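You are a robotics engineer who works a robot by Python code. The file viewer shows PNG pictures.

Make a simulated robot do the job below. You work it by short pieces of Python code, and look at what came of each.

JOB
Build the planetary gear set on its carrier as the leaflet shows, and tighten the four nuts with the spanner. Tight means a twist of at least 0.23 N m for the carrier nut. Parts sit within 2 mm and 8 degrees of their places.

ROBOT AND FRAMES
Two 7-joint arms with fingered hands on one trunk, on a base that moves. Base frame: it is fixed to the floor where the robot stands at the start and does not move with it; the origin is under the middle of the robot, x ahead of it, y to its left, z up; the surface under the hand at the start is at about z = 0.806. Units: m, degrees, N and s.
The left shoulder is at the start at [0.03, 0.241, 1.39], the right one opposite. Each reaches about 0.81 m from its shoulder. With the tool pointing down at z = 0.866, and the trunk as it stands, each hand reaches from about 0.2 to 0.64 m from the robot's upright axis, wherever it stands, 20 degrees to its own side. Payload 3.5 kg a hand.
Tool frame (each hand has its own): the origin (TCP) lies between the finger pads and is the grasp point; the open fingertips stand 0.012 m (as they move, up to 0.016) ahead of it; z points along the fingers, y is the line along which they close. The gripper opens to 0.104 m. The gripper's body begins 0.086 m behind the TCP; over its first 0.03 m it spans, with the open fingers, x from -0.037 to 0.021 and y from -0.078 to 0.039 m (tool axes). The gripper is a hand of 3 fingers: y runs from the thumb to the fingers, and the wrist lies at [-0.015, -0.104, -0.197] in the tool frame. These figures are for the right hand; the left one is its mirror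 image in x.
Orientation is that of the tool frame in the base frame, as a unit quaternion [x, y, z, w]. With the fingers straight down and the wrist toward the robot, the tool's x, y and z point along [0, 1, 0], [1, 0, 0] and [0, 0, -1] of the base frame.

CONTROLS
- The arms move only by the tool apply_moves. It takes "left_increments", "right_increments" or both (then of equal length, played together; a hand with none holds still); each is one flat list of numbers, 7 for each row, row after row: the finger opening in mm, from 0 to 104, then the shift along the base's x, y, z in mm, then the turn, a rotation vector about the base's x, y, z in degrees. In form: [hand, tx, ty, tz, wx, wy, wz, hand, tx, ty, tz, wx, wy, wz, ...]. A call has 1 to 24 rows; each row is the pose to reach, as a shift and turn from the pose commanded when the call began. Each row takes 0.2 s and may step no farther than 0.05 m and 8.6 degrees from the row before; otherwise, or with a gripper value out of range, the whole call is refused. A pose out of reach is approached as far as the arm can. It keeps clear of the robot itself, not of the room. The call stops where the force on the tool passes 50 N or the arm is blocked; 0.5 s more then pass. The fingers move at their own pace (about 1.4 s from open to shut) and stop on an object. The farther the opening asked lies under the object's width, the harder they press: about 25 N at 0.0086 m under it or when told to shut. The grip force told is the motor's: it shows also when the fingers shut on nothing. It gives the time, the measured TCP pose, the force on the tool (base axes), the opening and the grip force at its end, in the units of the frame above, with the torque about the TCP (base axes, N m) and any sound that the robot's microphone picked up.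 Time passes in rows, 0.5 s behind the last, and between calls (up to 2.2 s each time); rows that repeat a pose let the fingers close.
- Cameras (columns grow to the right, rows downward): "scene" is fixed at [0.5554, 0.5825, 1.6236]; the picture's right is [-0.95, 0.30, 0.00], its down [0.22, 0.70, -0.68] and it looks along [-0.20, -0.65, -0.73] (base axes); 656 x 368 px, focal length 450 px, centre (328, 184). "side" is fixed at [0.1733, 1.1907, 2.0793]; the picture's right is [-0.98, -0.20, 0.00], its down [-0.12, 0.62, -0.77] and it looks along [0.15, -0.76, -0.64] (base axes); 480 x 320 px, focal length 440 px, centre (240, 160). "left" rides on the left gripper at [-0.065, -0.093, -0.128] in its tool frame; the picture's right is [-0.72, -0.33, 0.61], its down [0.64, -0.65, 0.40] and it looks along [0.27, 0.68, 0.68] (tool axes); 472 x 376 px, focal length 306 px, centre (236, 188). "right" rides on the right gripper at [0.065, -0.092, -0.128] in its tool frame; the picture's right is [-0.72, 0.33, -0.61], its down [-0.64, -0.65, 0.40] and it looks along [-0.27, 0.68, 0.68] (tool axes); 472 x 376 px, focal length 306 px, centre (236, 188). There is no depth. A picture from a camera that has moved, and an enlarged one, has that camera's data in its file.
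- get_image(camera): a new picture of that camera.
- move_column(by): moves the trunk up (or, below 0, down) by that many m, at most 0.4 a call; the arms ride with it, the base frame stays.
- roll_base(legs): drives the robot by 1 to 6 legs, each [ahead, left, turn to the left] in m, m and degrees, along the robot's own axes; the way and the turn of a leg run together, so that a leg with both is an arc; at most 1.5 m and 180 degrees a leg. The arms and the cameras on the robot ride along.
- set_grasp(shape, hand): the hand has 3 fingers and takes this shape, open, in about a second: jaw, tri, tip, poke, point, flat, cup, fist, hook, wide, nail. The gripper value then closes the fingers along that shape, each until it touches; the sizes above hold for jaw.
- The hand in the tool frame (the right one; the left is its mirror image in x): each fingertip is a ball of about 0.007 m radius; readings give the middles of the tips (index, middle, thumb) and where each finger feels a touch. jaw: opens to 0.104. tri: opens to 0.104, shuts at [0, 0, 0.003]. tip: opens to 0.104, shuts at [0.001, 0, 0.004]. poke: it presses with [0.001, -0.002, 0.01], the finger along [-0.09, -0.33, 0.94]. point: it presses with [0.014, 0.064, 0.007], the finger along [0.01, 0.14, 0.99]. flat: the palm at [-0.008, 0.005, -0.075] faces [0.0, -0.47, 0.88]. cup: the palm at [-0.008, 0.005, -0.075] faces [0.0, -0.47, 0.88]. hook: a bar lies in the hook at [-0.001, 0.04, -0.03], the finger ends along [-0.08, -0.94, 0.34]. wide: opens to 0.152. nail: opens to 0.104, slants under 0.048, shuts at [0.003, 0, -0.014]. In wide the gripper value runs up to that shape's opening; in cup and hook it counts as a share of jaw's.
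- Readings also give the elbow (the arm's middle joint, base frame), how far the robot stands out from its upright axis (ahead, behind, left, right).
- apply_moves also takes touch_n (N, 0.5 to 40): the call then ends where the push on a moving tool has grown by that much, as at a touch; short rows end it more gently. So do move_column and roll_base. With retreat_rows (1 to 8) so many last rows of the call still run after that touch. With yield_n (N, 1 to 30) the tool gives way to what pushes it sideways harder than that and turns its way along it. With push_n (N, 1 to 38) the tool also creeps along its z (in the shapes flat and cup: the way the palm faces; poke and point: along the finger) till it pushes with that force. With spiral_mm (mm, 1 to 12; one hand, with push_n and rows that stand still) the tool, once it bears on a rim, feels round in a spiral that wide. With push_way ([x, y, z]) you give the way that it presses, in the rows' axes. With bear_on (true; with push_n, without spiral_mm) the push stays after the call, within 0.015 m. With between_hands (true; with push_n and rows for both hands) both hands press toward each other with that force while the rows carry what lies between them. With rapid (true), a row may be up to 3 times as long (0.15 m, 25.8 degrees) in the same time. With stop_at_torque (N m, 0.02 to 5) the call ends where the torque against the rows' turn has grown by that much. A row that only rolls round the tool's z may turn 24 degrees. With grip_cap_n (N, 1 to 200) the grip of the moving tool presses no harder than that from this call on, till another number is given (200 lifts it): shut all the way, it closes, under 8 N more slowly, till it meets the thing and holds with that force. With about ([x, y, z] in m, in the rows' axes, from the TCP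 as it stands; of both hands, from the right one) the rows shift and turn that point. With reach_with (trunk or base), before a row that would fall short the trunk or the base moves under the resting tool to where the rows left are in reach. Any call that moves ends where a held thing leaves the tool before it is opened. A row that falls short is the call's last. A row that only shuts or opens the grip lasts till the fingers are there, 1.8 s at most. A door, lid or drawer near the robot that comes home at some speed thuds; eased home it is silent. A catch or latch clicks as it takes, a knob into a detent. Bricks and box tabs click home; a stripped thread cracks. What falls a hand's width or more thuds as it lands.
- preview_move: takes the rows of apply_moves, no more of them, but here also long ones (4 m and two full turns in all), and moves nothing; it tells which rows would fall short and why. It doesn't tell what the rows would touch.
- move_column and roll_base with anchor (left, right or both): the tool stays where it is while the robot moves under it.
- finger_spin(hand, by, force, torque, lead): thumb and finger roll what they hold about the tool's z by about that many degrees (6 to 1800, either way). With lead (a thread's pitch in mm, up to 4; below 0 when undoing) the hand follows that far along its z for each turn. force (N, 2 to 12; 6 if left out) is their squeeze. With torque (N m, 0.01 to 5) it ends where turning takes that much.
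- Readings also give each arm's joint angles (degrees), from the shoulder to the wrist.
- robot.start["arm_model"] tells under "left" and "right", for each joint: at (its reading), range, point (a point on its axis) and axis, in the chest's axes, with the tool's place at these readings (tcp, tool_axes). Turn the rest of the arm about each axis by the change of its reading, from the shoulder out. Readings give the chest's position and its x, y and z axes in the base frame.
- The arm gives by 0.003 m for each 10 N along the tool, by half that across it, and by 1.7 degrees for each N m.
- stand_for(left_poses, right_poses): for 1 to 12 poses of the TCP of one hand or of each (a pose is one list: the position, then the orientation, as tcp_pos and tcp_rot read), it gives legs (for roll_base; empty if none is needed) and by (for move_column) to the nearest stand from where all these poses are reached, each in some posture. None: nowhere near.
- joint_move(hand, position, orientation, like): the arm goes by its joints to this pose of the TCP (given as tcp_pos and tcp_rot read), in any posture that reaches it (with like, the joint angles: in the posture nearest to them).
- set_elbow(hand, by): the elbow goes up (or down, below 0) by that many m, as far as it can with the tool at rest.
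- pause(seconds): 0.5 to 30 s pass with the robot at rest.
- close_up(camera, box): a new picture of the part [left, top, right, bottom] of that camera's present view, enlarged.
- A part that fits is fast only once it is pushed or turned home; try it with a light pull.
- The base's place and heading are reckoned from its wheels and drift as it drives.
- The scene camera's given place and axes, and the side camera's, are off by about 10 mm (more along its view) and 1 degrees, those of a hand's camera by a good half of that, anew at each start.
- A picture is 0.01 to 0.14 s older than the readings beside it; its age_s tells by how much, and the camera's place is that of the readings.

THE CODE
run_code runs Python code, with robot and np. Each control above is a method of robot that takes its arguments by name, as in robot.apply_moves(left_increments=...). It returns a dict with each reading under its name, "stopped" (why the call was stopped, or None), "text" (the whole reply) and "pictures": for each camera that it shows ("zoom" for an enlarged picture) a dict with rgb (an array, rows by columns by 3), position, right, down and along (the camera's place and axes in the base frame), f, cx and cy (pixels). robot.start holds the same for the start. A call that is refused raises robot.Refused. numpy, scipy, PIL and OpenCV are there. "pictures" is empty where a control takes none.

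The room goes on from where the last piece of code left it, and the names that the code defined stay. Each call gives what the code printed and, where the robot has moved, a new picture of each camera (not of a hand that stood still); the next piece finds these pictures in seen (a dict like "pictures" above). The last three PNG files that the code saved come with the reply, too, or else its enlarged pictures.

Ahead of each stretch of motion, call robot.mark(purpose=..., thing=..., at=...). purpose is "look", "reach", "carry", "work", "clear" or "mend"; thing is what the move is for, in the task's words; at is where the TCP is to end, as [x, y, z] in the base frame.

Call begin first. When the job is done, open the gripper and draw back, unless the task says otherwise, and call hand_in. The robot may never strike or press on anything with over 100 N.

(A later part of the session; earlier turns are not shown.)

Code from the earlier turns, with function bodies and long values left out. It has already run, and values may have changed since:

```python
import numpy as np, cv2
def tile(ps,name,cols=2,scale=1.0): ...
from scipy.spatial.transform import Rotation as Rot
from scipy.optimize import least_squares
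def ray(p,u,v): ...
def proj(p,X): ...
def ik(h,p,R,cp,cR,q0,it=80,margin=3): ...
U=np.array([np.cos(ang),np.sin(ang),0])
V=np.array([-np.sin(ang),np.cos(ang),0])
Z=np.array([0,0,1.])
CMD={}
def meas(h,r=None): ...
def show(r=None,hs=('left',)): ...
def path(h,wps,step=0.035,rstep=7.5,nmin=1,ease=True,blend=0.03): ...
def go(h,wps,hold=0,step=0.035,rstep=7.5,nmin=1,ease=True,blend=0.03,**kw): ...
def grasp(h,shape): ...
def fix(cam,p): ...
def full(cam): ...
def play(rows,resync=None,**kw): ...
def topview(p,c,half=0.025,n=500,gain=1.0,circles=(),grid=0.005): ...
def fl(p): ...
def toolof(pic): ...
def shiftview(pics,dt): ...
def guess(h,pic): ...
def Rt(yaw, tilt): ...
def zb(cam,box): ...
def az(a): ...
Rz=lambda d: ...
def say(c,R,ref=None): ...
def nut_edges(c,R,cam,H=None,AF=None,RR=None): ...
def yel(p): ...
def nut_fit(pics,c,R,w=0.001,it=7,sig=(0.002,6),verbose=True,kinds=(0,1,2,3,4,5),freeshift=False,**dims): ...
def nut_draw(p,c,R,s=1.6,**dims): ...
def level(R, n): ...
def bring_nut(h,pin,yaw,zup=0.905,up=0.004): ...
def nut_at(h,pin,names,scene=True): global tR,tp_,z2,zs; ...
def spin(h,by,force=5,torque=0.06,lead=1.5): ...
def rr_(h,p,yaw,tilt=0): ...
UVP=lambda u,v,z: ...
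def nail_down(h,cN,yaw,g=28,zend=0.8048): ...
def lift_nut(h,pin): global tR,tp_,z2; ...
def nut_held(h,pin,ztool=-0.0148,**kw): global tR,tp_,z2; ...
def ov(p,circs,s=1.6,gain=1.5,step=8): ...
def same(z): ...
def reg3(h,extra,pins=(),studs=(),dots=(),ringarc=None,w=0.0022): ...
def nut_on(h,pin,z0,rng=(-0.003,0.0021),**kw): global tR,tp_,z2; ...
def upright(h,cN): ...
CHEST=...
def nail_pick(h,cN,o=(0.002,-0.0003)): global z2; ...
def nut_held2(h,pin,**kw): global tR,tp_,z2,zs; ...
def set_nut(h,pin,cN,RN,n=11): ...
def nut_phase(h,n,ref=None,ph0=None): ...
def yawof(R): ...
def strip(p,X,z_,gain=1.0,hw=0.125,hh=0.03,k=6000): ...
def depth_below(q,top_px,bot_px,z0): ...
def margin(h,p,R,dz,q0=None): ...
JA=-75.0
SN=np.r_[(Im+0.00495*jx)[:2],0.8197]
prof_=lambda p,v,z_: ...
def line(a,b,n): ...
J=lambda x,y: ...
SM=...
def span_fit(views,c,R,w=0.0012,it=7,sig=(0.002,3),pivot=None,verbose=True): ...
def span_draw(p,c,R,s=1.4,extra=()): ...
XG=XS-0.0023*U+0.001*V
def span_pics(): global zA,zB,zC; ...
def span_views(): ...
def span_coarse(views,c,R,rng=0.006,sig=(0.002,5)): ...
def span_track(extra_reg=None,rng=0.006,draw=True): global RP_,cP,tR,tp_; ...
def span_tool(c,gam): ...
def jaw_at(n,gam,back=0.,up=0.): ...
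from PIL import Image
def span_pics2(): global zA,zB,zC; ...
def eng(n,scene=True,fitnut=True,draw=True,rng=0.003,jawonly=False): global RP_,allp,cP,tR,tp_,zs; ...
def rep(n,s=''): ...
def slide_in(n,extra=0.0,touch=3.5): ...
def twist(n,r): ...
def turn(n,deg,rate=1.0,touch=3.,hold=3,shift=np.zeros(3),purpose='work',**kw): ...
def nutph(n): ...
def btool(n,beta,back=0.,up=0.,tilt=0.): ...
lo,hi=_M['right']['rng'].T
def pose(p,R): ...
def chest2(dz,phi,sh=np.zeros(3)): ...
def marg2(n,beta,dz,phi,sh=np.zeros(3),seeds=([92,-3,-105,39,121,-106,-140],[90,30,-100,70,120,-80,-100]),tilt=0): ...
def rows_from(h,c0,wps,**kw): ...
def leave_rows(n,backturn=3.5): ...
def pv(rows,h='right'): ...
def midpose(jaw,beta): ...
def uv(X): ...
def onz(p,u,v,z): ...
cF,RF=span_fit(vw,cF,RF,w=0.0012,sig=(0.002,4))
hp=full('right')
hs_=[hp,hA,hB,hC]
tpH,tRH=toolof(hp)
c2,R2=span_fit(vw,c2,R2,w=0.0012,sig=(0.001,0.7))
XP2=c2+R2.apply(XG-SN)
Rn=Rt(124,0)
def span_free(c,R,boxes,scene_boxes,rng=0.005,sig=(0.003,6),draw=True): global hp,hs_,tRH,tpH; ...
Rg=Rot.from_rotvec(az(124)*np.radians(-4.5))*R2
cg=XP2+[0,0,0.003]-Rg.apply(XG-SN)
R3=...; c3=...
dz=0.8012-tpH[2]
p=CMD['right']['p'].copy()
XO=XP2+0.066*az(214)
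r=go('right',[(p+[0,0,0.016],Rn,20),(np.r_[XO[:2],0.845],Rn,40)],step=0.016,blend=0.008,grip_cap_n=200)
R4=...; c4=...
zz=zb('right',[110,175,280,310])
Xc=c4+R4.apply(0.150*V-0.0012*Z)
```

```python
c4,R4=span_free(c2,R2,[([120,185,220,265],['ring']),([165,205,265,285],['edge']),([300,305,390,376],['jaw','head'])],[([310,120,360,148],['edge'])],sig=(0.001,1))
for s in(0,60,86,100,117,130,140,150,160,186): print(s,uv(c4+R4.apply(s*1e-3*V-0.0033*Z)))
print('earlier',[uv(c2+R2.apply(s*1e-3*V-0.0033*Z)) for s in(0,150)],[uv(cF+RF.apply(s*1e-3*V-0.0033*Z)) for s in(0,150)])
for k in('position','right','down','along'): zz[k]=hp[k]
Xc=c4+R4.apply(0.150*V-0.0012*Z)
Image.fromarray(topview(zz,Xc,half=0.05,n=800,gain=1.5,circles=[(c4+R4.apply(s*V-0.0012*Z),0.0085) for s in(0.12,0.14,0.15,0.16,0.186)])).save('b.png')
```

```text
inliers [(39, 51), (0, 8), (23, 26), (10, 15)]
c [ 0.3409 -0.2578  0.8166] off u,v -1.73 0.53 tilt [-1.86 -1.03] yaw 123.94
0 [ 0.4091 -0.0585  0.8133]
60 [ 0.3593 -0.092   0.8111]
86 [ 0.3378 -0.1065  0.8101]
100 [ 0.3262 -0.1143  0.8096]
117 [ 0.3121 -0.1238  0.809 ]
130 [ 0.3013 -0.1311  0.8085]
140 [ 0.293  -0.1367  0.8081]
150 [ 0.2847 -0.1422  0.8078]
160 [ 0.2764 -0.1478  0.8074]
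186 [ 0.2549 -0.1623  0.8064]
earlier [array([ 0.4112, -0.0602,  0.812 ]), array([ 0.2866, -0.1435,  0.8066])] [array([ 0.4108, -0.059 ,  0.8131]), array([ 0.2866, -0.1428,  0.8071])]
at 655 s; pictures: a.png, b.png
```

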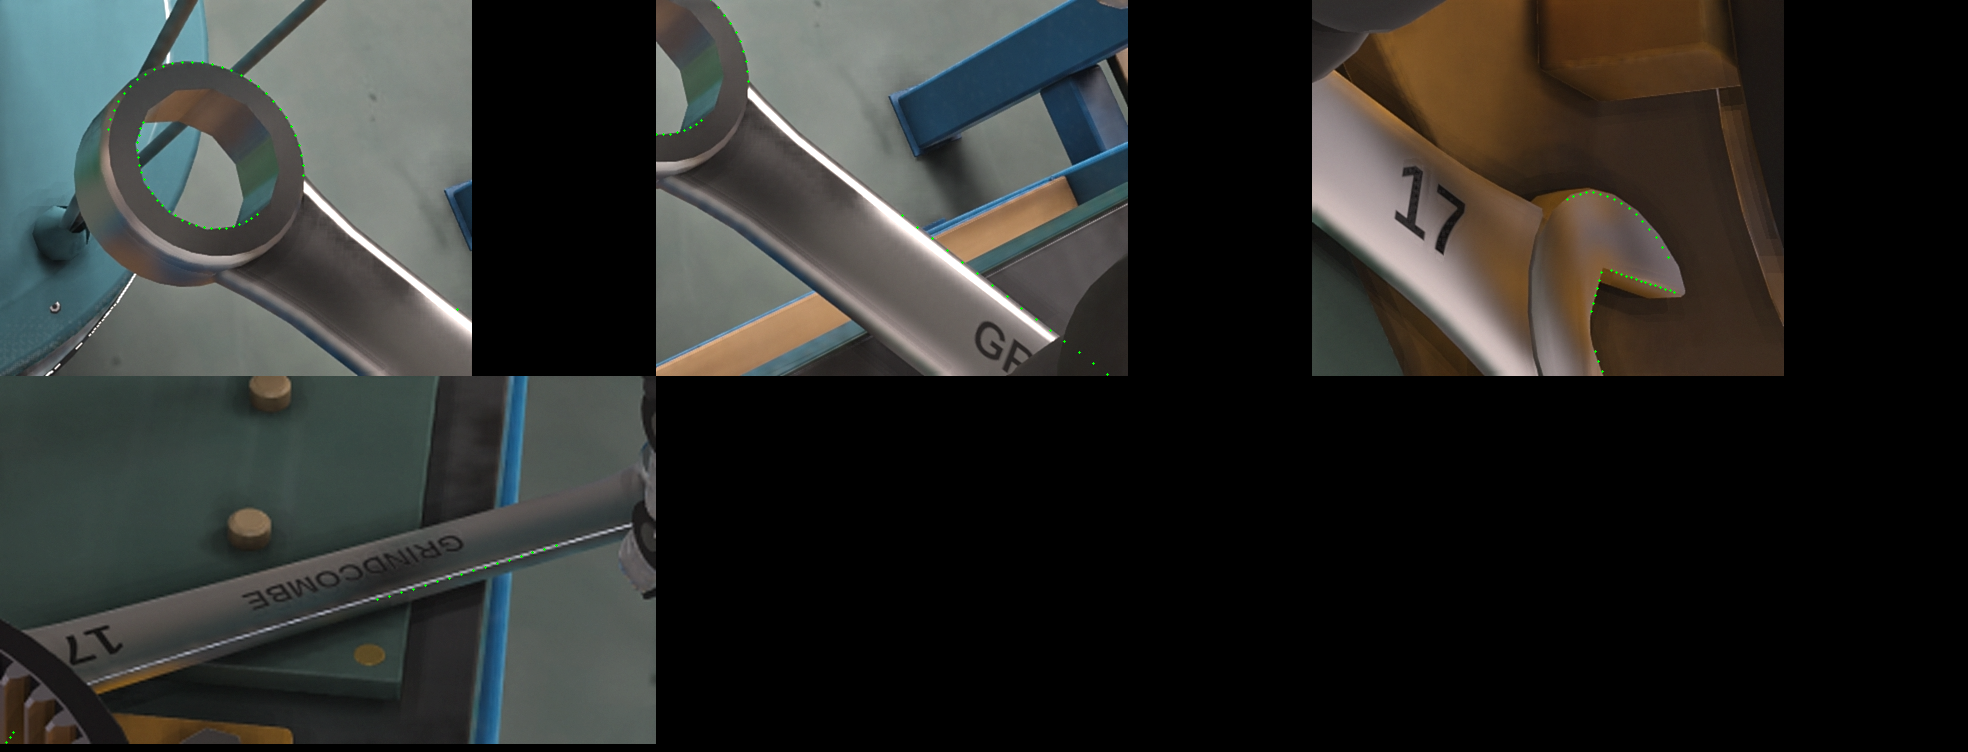

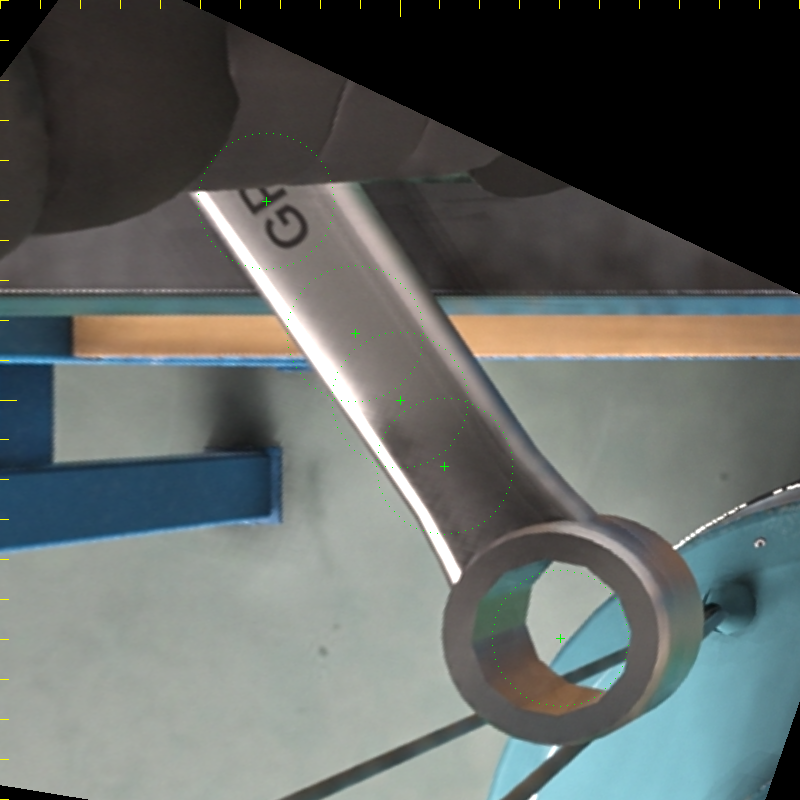

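```python
CMD['right'].update(p=tpH.copy(),R=tRH)
XO=c4+R4.apply(0.153*V-0.0033*Z)-0.001*az(124);Rn=Rt(124,0)
tgt=np.r_[XO[:2],0.8090]
robot.mark(purpose='mend',thing='dropped spanner',at=fl(tgt))
rows=[(CMD['right']['p']+(tgt+[0,0,0.022]-CMD['right']['p'])*f,Rn,g) for f,g in((0.2,60),(0.5,30),(0.8,27),(1,27),(1,27))]+[(tgt+[0,0,d],Rn,27) for d in(0.014,0.007,0.002,0,0,0)]
print(pv(rows))
r=play({'right':rows},touch_n=4);show(r,('right',))
c5,R5=span_free(c4,R4,[([100,130,220,226],['ring']),([150,170,270,266],['edge']),([330,290,438,376],['jaw','head'])],[([310,120,360,148],['edge'])],sig=(0.001,1))
print('in tool',[(tRH.inv().apply(c5+R5.apply(s*V-0.0033*Z)-tpH)*1e3).round(1) for s in(0.144,0.153,0.162)],tpH)
```

```text
every row is in reach
right fingertips at the last pose, as now bent (base frame): [[0.173, -0.23, 0.806], [0.19, -0.23, 0.805], [0.2, -0.343, 0.807]]
t 657.5 stopped: stopped in row 10 (right hand): the force on the tool changed by as much as was asked; the commanded pose now lies on the row's line, as far along as the tool got
  right [ 0.1909 -0.2862  0.8114] tilt/yaw [  0.17   0.3  124.11] cmd-meas mm [0. 0. 0.] F [-0.1, -0.3, 1.5] T [-0.04, -0.03, 0.0] open 0.0269 grip 0.0
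   tips [[0.0081, 0.0216, 0.0052], [-0.0079, 0.0209, 0.0032], [-0.0002, -0.021, 0.0027]] q [69.2, 54.8, -92.2, 122.9, 95.1, -58.5, -65.7]
   | right_touch: [-, -, [-0.0033, -0.0242, 0.0115]]
   | right joints allow a turn about the tool's z of: [60.0, -160.0]
   | stopped in row 10 (right hand): the force on the tool changed by as much as was asked; the commanded pose now lies on the row's line, as far along as the tool got
  inliers [(40, 52), (0, 0), (19, 22), (15, 16)]
c [ 0.341  -0.2574  0.8176] off u,v -1.79 0.9 tilt [-2.13 -1.23] yaw 123.97
in tool [array([-9.6,  1.6,  3.7]), array([-0.6,  1.6,  4.1]), array([8.3, 1.7, 4.5])] [ 0.1903 -0.2858  0.8118]
at 658 s; pictures: scene, right, side, a.png
```

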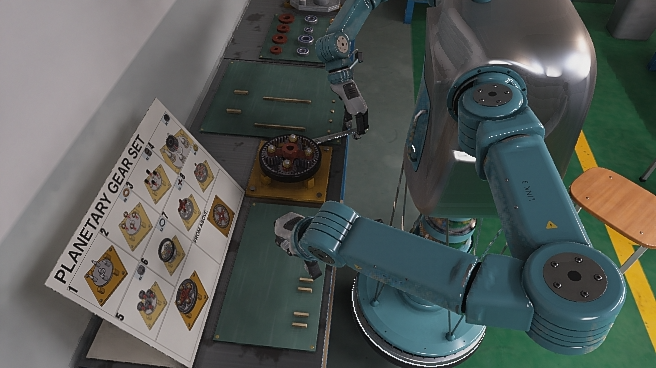

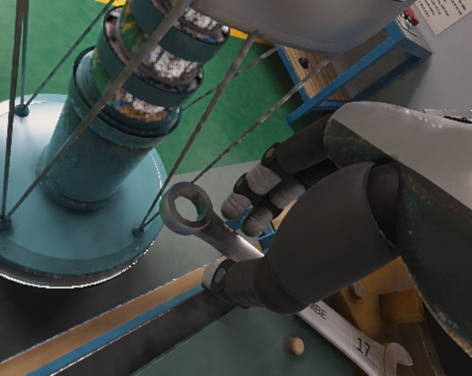

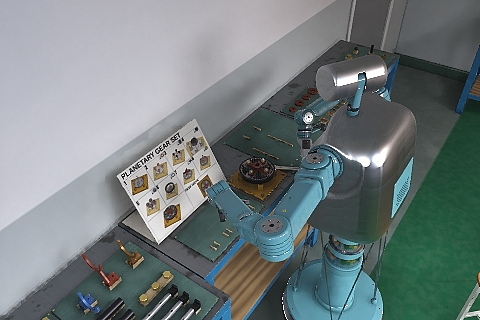

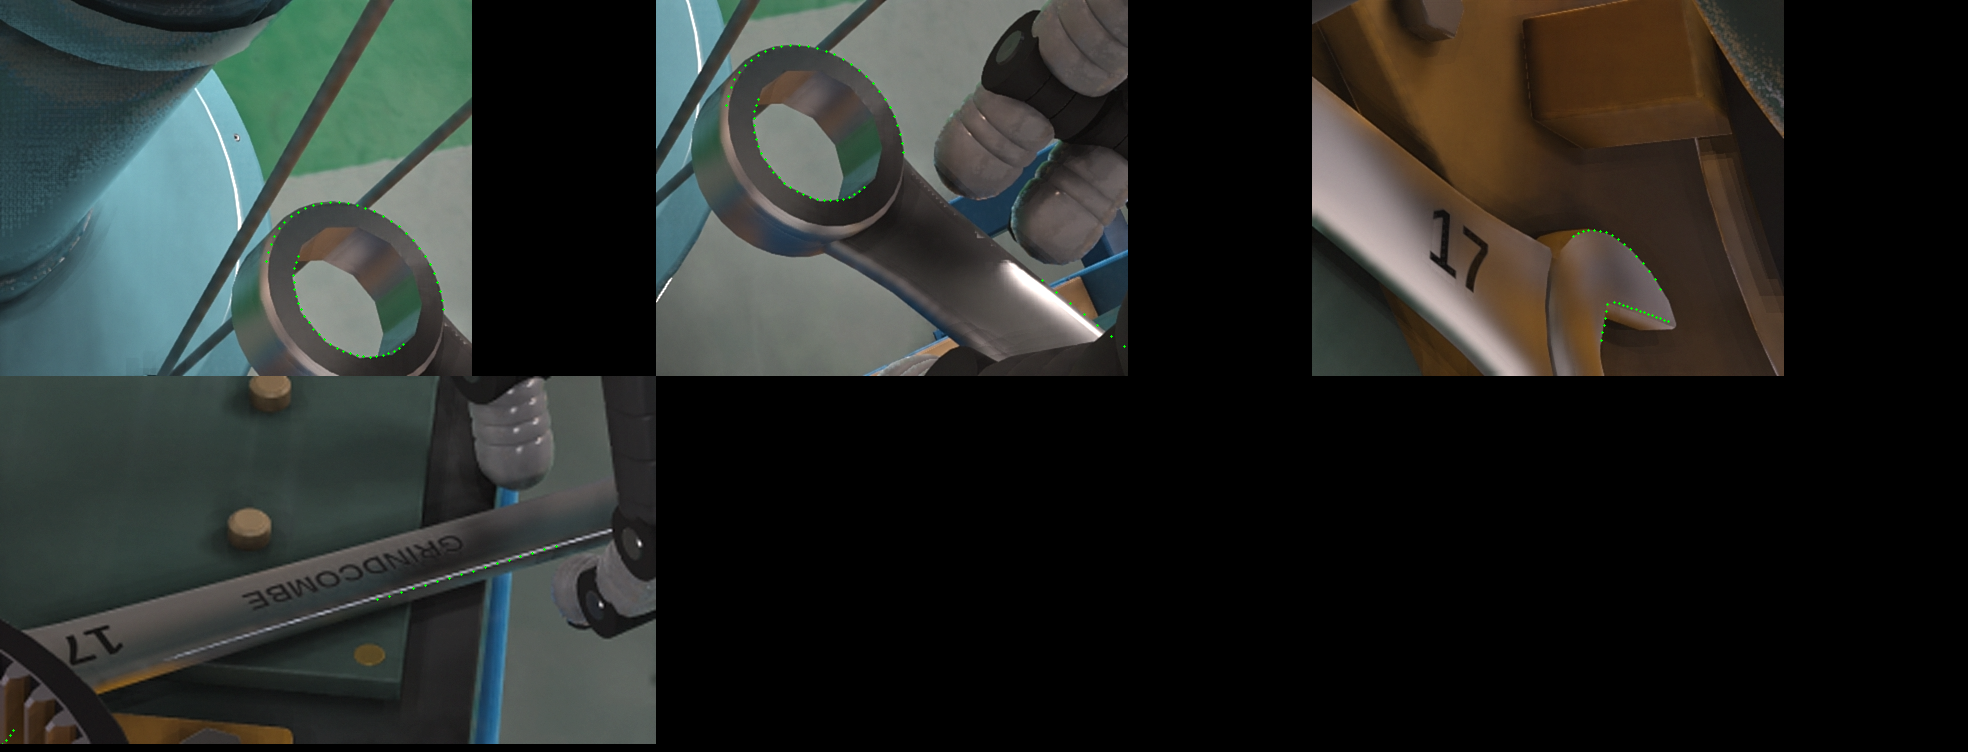

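```python
p=CMD['right']['p']+Rn.apply([0.001,0.0015,0])
r=play({'right':[(p+[0,0,0.0003],Rn,22)]*2+[(p-[0,0,d],Rn,22) for d in(0.001,0.002,0.0029,0.0029,0.0029)]},touch_n=4);show(r,('right',))
if not r['stopped']:
    r=play({'right':[(CMD['right']['p'],Rn,0)]*2},grip_cap_n=22);show(r,('right',))
c5,R5=span_free(c5,R5,[([130,155,230,235],['ring']),([150,170,270,266],['edge']),([330,290,438,376],['jaw','head'])],[([310,120,360,148],['edge'])],sig=(0.001,1))
print('in tool',[(tRH.inv().apply(c5+R5.apply(s*V-0.0033*Z)-tpH)*1e3).round(1) for s in(0.144,0.153,0.162)],tpH)
```

```text
t 659.2 stopped: None
  right [ 0.1897 -0.2852  0.8079] tilt/yaw [ -0.11  -0.2  124.11] cmd-meas mm [-0.   0.3  0.6] F [0.5, -0.5, -0.6] T [-0.02, -0.02, -0.03] open 0.0231 grip 0.0
   tips [[0.0085, 0.0173, 0.0041], [-0.009, 0.0191, 0.0046], [-0.0002, -0.0187, 0.003]] q [68.5, 54.9, -92.3, 122.8, 94.9, -57.8, -66.3]
   | left_mean force: [-0.82, 0.18, -0.12]
   | right_mean force: [-0.29, 0.39, 0.25]
   | right_touch: [-, -, [-0.0059, -0.0237, 0.0073]]
   | right joints allow a turn about the tool's z of: [70.0, -160.0]
t 660.7 stopped: None
  right [ 0.19   -0.2852  0.8077] tilt/yaw [ -0.16  -0.04 124.  ] cmd-meas mm [-0.3  0.3  0.8] F [-0.6, -0.1, 1.4] T [0.03, -0.01, -0.06] open 0.0052 grip 22.1
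   tips [[0.0076, 0.0058, 0.0028], [-0.0096, 0.0018, -0.0003], [0.0017, -0.0022, -0.001]] q [68.5, 54.8, -92.3, 122.7, 94.9, -57.8, -66.2]
   | left_mean force: [0.08, 0.04, -0.26]
   | right_mean force: [-0.12, -0.15, 0.21]
   | right_touch: [[0.0117, 0.0132, -0.0192], -, -]
   | right joints allow a turn about the tool's z of: [70.0, -160.0]
  inliers [(9, 17), (0, 1), (8, 14), (2, 2)]
c [ 0.3351 -0.2579  0.8214] off u,v -6.93 -1.89 tilt [-4.17 -2.18] yaw 123.43
in tool [array([-4.8,  2. ,  2.2]), array([4.2, 2.1, 3. ]), array([13.2,  2.2,  3.7])] [ 0.1896 -0.2846  0.8086]
at 661 s; pictures: scene, right, side, a.png
```

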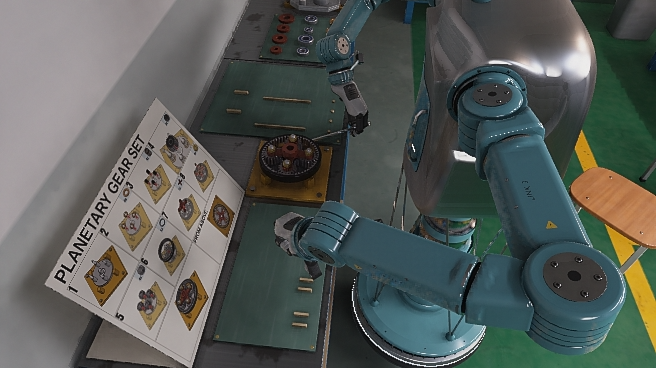

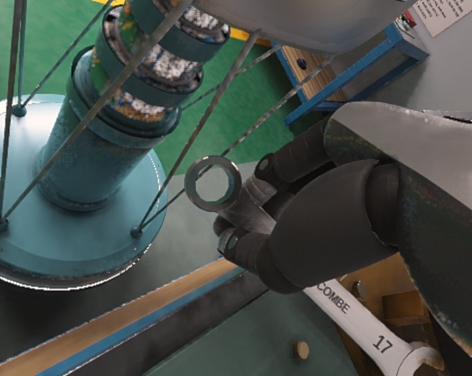

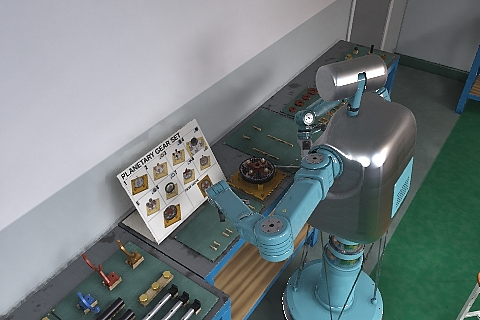

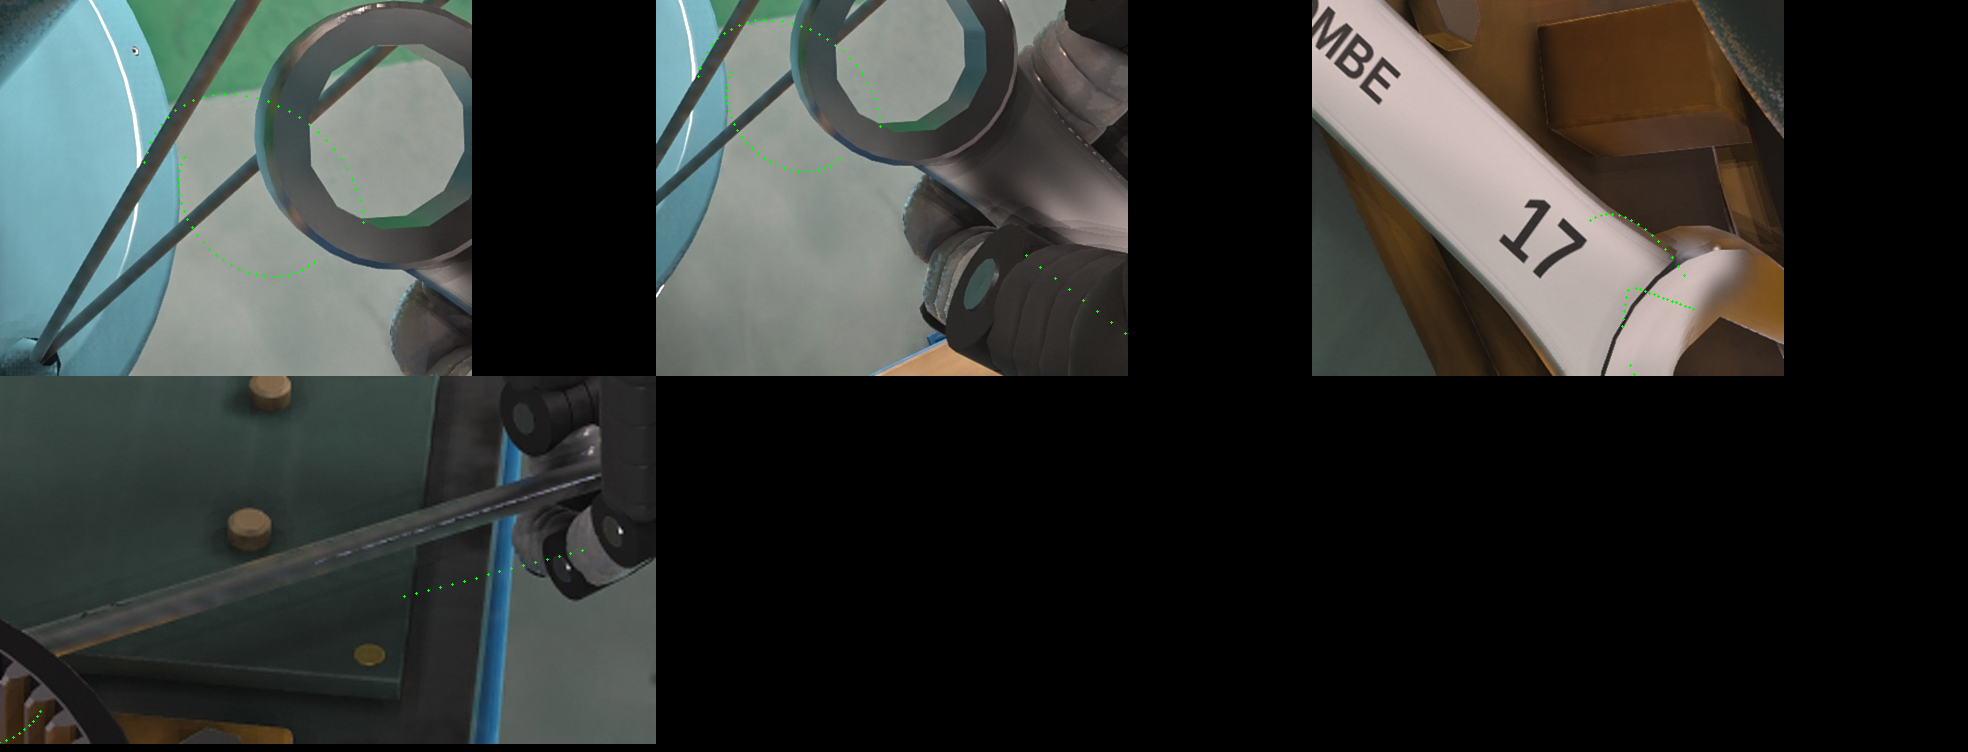

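```python
hp=full('right');shiftview([hp],guess('right',hp)-toolof(hp)[0]);tpH,tRH=toolof(hp)
z1=zb('scene',[280,100,390,162]);Image.fromarray(z1['rgb']).resize((1312,736),Image.LANCZOS).save('b.png')
best=None
for roll in(35,45,55):
  for zj in(0.003,0.008,0.013):
    ringc=tpH+tRH.apply([0.033,0.0,-0.018])
    q=fix('right',hp);o,d=ray(q,213.5,183);ringc=o+d*((ringc-o)@d)/(d@d)
    jc=np.r_[c4[:2],0.8166+zj];dd=ringc-jc;be=np.degrees(np.arctan2(dd@V,dd@U))%360;pit=np.degrees(np.arcsin(dd[2]/np.linalg.norm(dd)))
    Rg=Rot.from_rotvec(az(be-90)*np.radians(pit))*Rot.from_rotvec(az(be)*np.radians(-roll))*Rz(be-90)
    if roll==45 and zj==0.008: cg,Rgg=ringc-Rg.apply(0.186*V+0.0023*Z+0.0007*-U),Rg
c6,R6=span_free(cg,Rgg,[([165,145,265,225],['ring']),([340,296,440,376],['jaw','head'])],[],sig=(0.003,6),rng=0.008)
Image.fromarray(span_draw(hp,c6,R6,2.5)).save('c.png')
print([uv(c6+R6.apply(s*V-0.0033*Z)) for s in(0,0.093,0.153,0.186)],(tRH.inv().apply(c6+R6.apply(0.153*V-0.0033*Z)-tpH)*1e3).round(1))
J0=UVP(0.409,-0.058,0.83)
for be in(230,250,270,280,285,290):
    for s in(0.153,0.168,0.108):
        p=J0+s*az(be);best=None
        for sd in ([92,-3,-105,39,121,-106,-140],[80,40,-95,90,110,-80,-100]):
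            q,e,_=ik('right',p,Rt(be-90,0).as_matrix(),CHEST[0],CHEST[1],sd,it=70,margin=1);m=np.min(np.minimum(q-lo,hi-q))-e*1000
            if best is None or m>best[0]: best=(m,q)
        print(be,s,round(best[0]),best[1].round(),end=' | ')
    print()
```

```text
inliers [(38, 51), (20, 24)]
c [ 0.3402 -0.2583  0.827 ] off u,v -2.16 -0.22 tilt [ 17.88 -27.84] yaw 121.98
[array([ 0.4075, -0.0577,  0.8243]), array([ 0.3288, -0.1073,  0.8249]), array([ 0.2781, -0.1393,  0.8252]), array([ 0.2502, -0.1569,  0.8254])] [ -0.    6.2 -16.7]
230 0.153 29 [ 65.  52. -80. 115. 102. -78. -84.] | 230 0.168 27 [ 64.  55. -79. 117. 102. -77. -85.] | 230 0.108 37 [ 68.  44. -80. 107. 102. -78. -83.] | 
250 0.153 26 [  76.   45.  -89.  100.  107.  -89. -108.] | 250 0.168 26 [  76.   48.  -89.  102.  107.  -89. -109.] | 250 0.108 27 [  76.   37.  -89.   95.  108.  -88. -105.] | 
270 0.153 18 [  84.   35.  -97.   85.  108.  -97. -130.] | 270 0.168 17 [  84.   37.  -98.   85.  107.  -98. -132.] | 270 0.108 18 [  83.   28.  -97.   82.  109.  -97. -126.] | 
280 0.153 14 [  86.   28. -101.   76.  106. -101. -142.] | 280 0.168 14 [  87.   30. -101.   76.  106. -101. -143.] | 280 0.108 15 [  86.   23. -100.   76.  107. -100. -136.] | 
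285 0.153 13 [  87.   25. -102.   72.  105. -102. -147.] | 285 0.168 12 [  87.   27. -102.   72.  105. -103. -149.] | 285 0.108 14 [  87.   21. -101.   73.  107. -101. -142.] | 
290 0.153 11 [  88.   22. -103.   68.  104. -104. -153.] | 290 0.168 11 [  88.   23. -103.   67.  103. -104. -155.] | 290 0.108 12 [  87.   18. -103.   70.  105. -103. -147.] |
at 661 s; pictures: b.png, a.png, c.png
```

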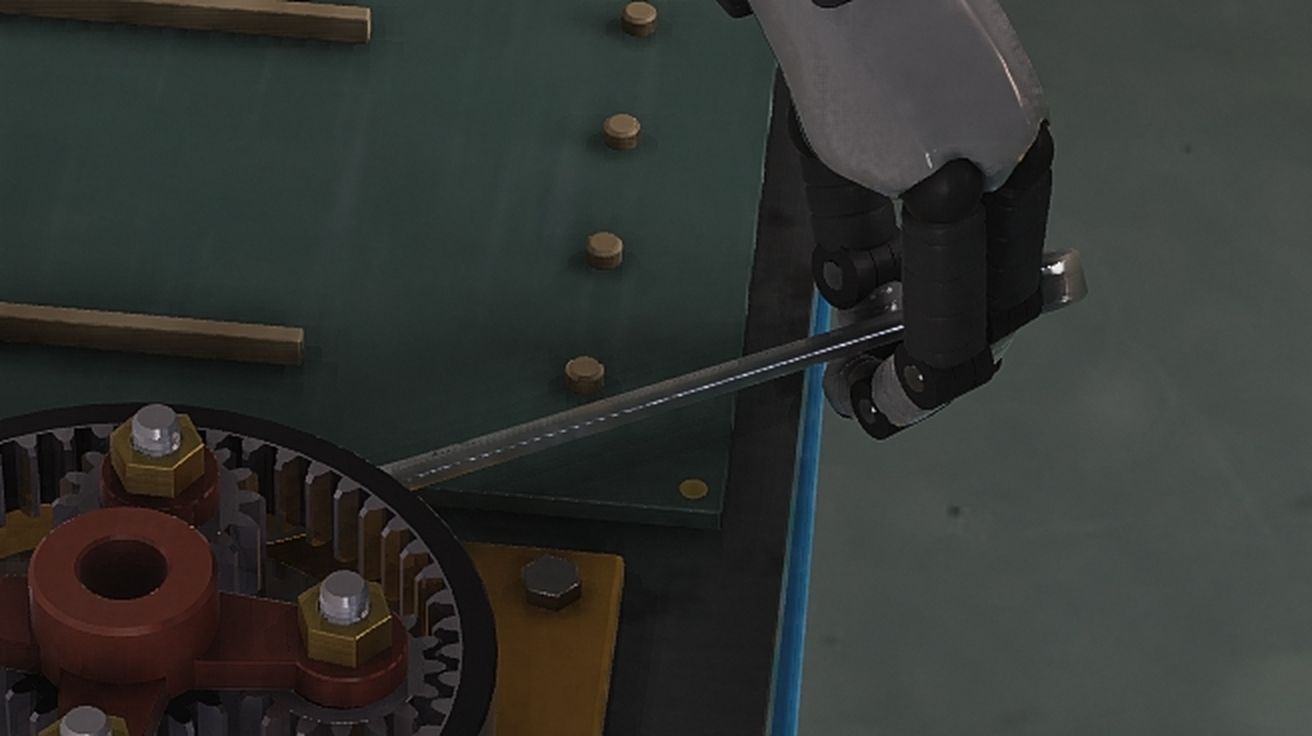

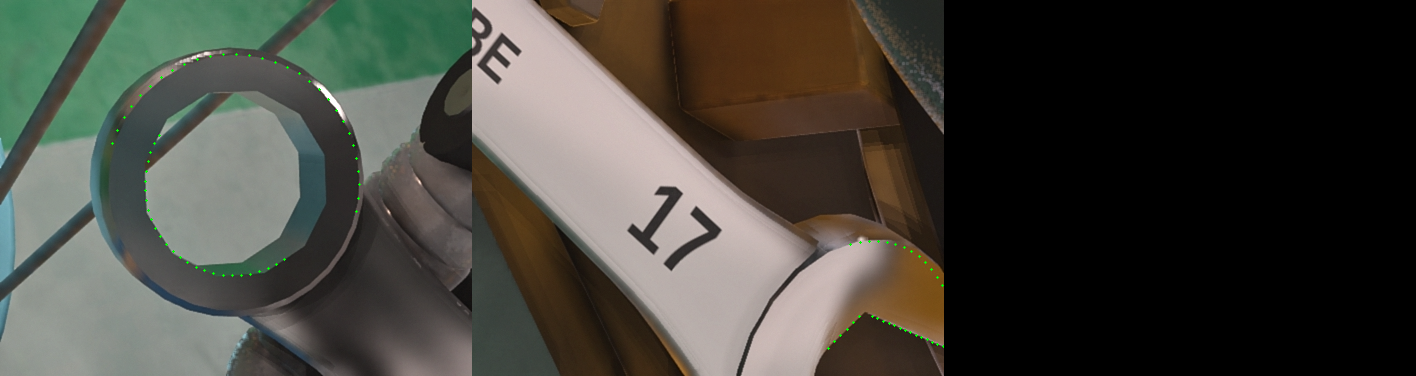

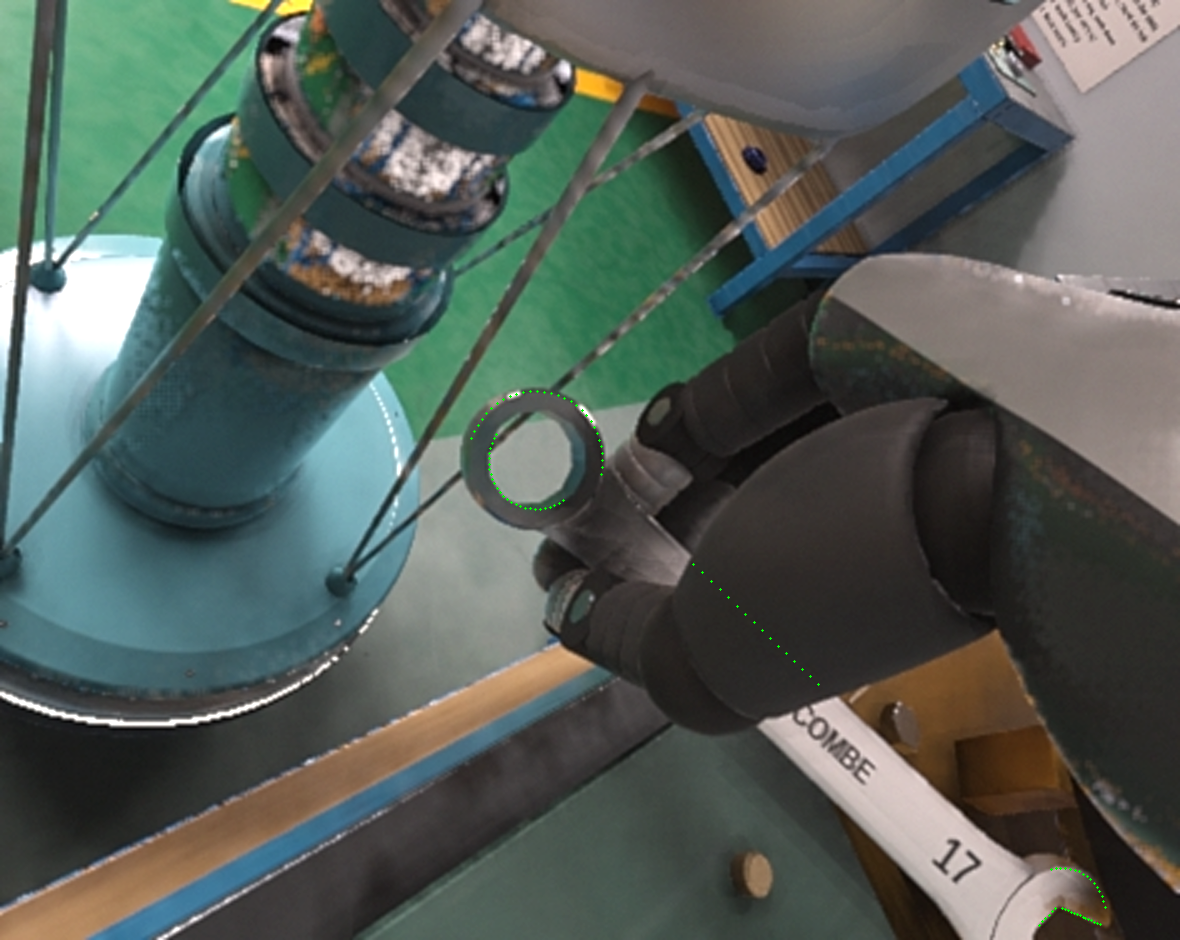

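```python
CMD['right'].update(p=tpH.copy(),R=tRH)
p0=tpH.copy();Ja=c6+R6.apply(-0.0033*Z);Jb=UVP(0.418,-0.073,0);rel=p0-Ja;rel[2]=0
rows=[(p0+[0,0,d],Rn,0) for d in(0.005,0.012,0.018)]
N=18;wts=np.r_[0.5,np.ones(N-3),0.6,0.3];fs_=np.cumsum(wts)/wts.sum();dB=286-212
for f in fs_:
    Q=Rz(dB*f);j=Ja+(Jb-Ja)*f;pp=j+Q.apply(rel);pp[2]=0.829;rows.append((pp,Q*Rn,0))
print(pv(rows),uv(rows[-1][0]))
robot.mark(purpose='mend',thing='dropped spanner onto the sticks',at=fl(rows[-1][0]))
r=play({'right':rows});show(r,('right',))
z1=zb('scene',[235,95,345,157]);Image.fromarray(z1['rgb']).resize((1312,736),Image.LANCZOS).save('b.png')
```

```text
every row is in reach
right fingertips at the last pose, as now bent (base frame): [[0.322, -0.435, 0.826], [0.328, -0.418, 0.829], [0.329, -0.429, 0.83]] [ 0.4666 -0.218   0.829 ]
t 665.4 stopped: None
  right [ 0.3275 -0.427   0.8291] tilt/yaw [   0.      0.   -162.42] cmd-meas mm [ 1.4  0.1 -0.1] F [-0.9, -1.0, -1.2] T [-0.01, 0.02, 0.03] open 0.0003 grip 22.3
   tips [[0.01, 0.003, 0.0042], [-0.01, -0.0039, -0.0016], [-0.0004, 0.0035, -0.0015]] q [84.1, 24.2, -95.8, 66.8, 98.6, -107.6, -153.1]
   | right_touch: [-, [-0.0148, 0.0059, -0.0137], -]
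   | right joints allow a turn about the tool's z of: [300.0, -30.0]
at 665 s; pictures: scene, right, side, b.png
```

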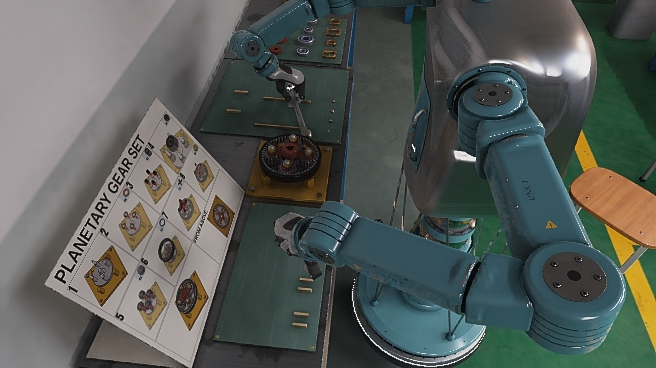

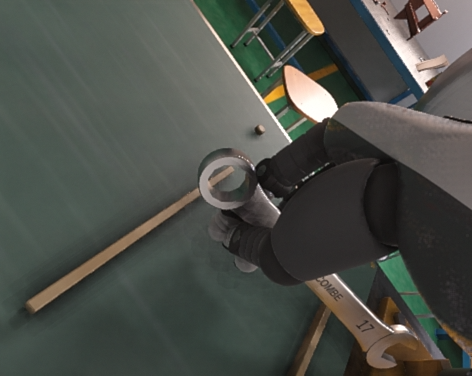

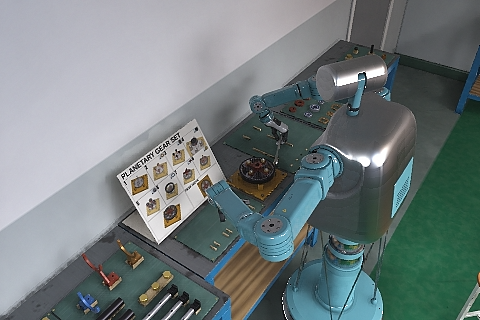

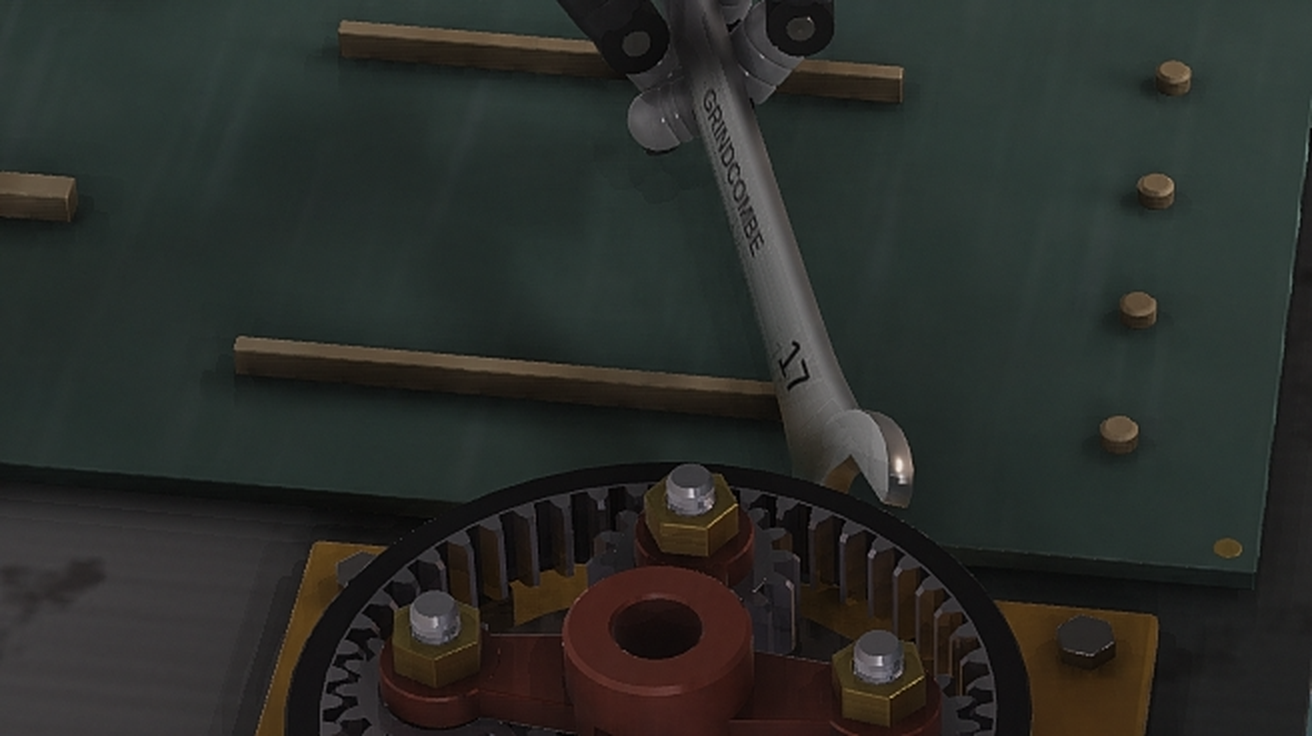

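```python
hp=full('right');shiftview([hp],guess('right',hp)-toolof(hp)[0]);tpH,tRH=toolof(hp)
zj=zb('right',[340,296,440,376])
for k in('position','right','down','along'): zj[k]=hp[k]
zsj=zb('scene',[285,115,325,138]);tile([zj['rgb'],zsj['rgb']],'b.png',cols=2)
q=fix('right',hp);ringc=tpH+tRH.apply([0.031,0.008,-0.028]);o,d=ray(q,225.5,184);ringc=o+d*((ringc-o)@d)/(d@d)
jc=onz(z1,855/2,470/2,0.826);print(uv(jc),uv(ringc),np.linalg.norm(jc-ringc))
dd=ringc-jc;be=np.degrees(np.arctan2(dd@V,dd@U))%360;pit=np.degrees(np.arcsin(dd[2]/np.linalg.norm(dd)))
Rg=Rot.from_rotvec(az(be-90)*np.radians(pit))*Rot.from_rotvec(az(be)*np.radians(-48))*Rz(be-90)
c7,R7=span_free(jc,Rg,[([175,140,275,220],['ring']),([340,296,440,376],['jaw','head'])],[([285,115,325,138],['jaw','head'])],sig=(0.004,8),rng=0.008)
print([uv(c7+R7.apply(s*V-0.0033*Z)) for s in(0,0.06,0.093,0.153,0.186)],(tRH.inv().apply(c7+R7.apply(0.153*V-0.0033*Z)-tpH)*1e3).round(1),np.degrees(np.arcsin(R7.apply(U)[2])))
```

```text
[ 0.4048 -0.0927  0.826 ] [ 0.4702 -0.2483  0.8548] 0.17120514580324026
  inliers [(28, 39), (13, 26), (5, 5)]
c [ 0.3277 -0.2863  0.8346] off u,v -2.26 -30.88 tilt [36.29 27.75] yaw -168.44
[array([ 0.4064, -0.0916,  0.8326]), array([ 0.4333, -0.1435,  0.8461]), array([ 0.4481, -0.1721,  0.8535]), array([ 0.475 , -0.224 ,  0.8669]), array([ 0.4898, -0.2525,  0.8743])] [  7.6  -7.5 -37.3] 49.935465761561396
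at 665 s; pictures: b.png, a.png
```

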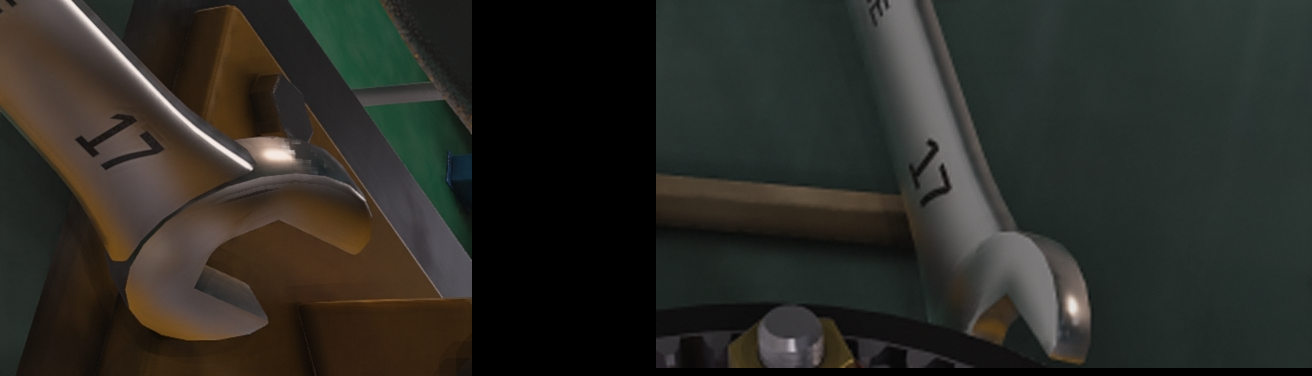

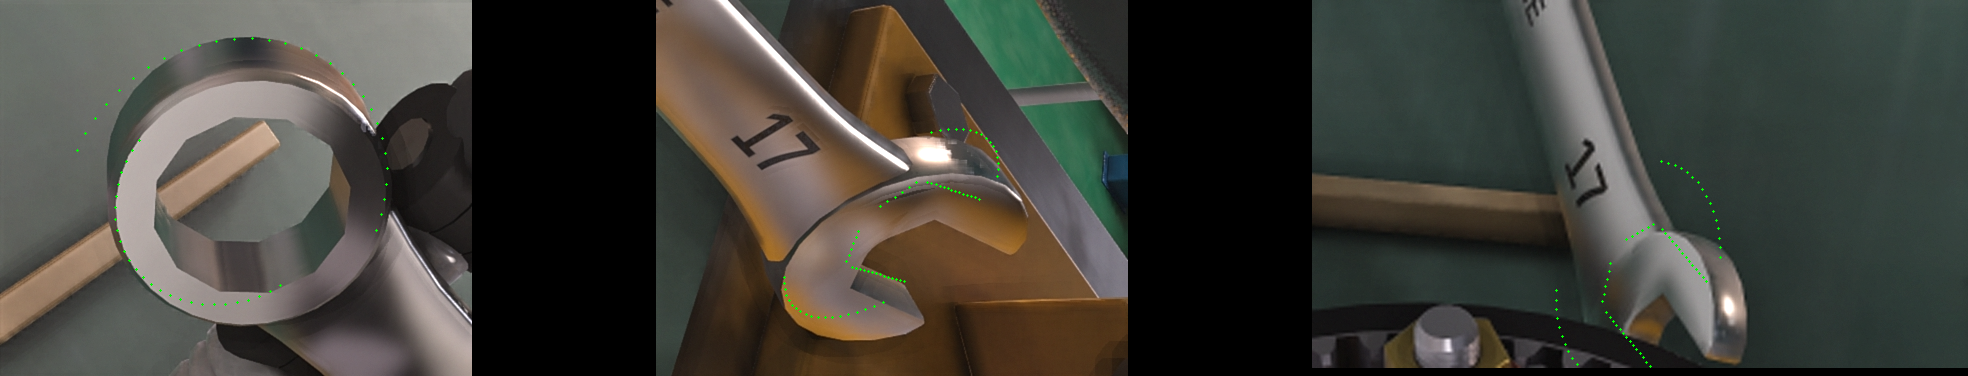

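```python
def jp(x,y,z=0): return x*1e-3*az(JA)+y*1e-3*az(JA+90)+z*1e-3*Z
a=np.array([a for a,b in SM['jaw']]);print(np.c_[a@az(JA),a@az(JA+90)].round(4)[[0,1,13,14,15,16,28,29,30,35,39]]*1e3)
zr=hs_[1];zj2=hs_[2]
obs=[(zj2,jp(-5,8.7),(279,221)),(zj2,jp(10.5,8.7),(356,254)),(zj2,jp(-5,-8.7),(196,287)),(zj2,jp(10.5,-8.7),(268,322)),(zr,-0.0003*U+0.1857*V+0.0023*Z,(252,204)),(zsj,jp(-5,8.7),(351,272)),(zsj,jp(10.5,8.7),(399,357))]
def ff(x):
    R=Rot.from_rotvec(x[3:])*Rg;c=jc+x[:3];return np.concatenate([(proj(fix(z['cam'],z),c+R.apply(P))[0]-e) for z,P,e in obs])
sol=least_squares(ff,np.zeros(6),x_scale=[1e-3]*3+[1e-2]*3);print(sol.fun.round(1));c7,R7=jc+sol.x[:3],Rot.from_rotvec(sol.x[3:])*Rg
vw=[(zr,['ring']),(zj2,['jaw','head']),(zsj,['jaw'])]
c7,R7=span_fit(vw,c7,R7,w=0.0008,sig=(0.002,4))
tile([span_draw(z,c7,R7,1.0) for z,_ in vw],'a.png',cols=3)
print([uv(c7+R7.apply(s*V-0.0033*Z)) for s in(0,0.06,0.093,0.153,0.186)],(tRH.inv().apply(c7+R7.apply(0.153*V-0.0033*Z)-tpH)*1e3).round(1),np.degrees(np.arcsin(R7.apply(U)[2])))
hd=np.array([jp(-2+17.5*np.cos(t),17.5*np.sin(t),z) for t in np.radians(np.arange(45,316,5)) for z in(0,-6.6)]);W=c7+R7.apply(hd);print('lowest',uv(W[W[:,2].argmin()]))
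```

```text
[[-3.1  8.7]
 [-2.   8.7]
 [11.6  8.7]
 [-3.1 -8.7]
 [-2.  -8.7]
 [-0.9 -8.7]
 [-5.3  8. ]
 [-6.   6.9]
 [-6.6  5.8]
 [-6.  -6.9]
 [-8.5 -2.5]]
[  6.6   2.4  -7.   -0.3   4.1   3.2  -4.   -3.9  -0.1  -0.4   6.7  15.4  -6.  -15.9]
  inliers [(32, 43), (54, 68), (7, 8)]
[array([ 0.4022, -0.0812,  0.828 ]), array([ 0.4249, -0.1358,  0.8385]), array([ 0.4373, -0.1658,  0.8443]), array([ 0.46  , -0.2204,  0.8549]), array([ 0.4724, -0.2504,  0.8607])] [ -0.5   5.7 -25.3] 57.50227074844876
lowest [ 0.4088 -0.0806  0.8111]
at 665 s; pictures: a.png
```

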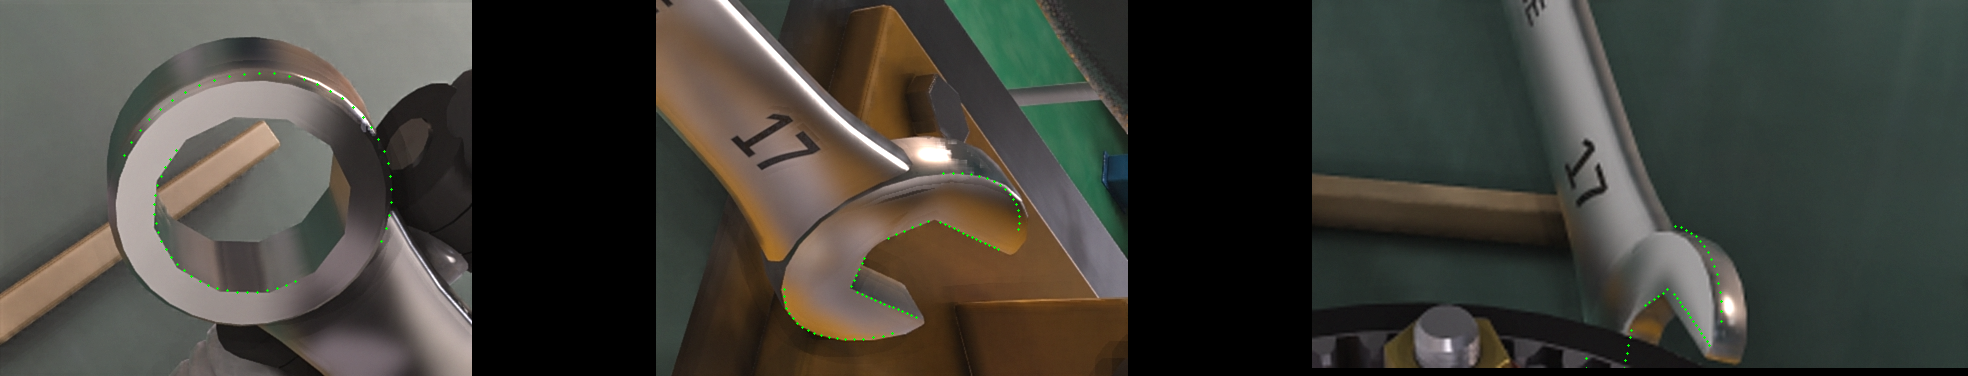

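```python
p0=CMD['right']['p'].copy();Rq=CMD['right']['R']
p1=p0+0.025*U-0.007*V+[0,0,-0.003];R1=Rz(4)*Rq
rows=path('right',[(p1,R1,0)],step=0.005)
print(pv(rows))
r=play({'right':rows});show(r,('right',))
z1=zb('scene',[235,85,345,147]);Image.fromarray(z1['rgb']).resize((1312,736),Image.LANCZOS).save('b.png')
```

```text
every row is in reach
right fingertips at the last pose, as now bent (base frame): [[0.345, -0.454, 0.822], [0.353, -0.433, 0.827], [0.346, -0.444, 0.827]]
t 667.2 stopped: None
  right [ 0.3484 -0.4441  0.8262] tilt/yaw [   0.06    0.15 -158.37] cmd-meas mm [ 0.5  0.7 -0.2] F [-0.1, 0.1, -0.6] T [0.01, -0.02, 0.0] open 0.0003 grip 21.8
   tips [[0.0099, 0.0025, 0.003], [-0.0112, -0.0063, -0.0009], [-0.0005, 0.0051, -0.0019]] q [84.6, 20.0, -96.6, 57.1, 95.6, -108.8, -162.8]
   | right_touch: [[0.0127, 0.0108, -0.0281], [-0.0152, 0.0078, -0.016], [0.0015, 0.0012, -0.0203]]
   | right joints allow a turn about the tool's z of: [320.0, -10.0]
at 667 s; pictures: scene, right, side, b.png
```

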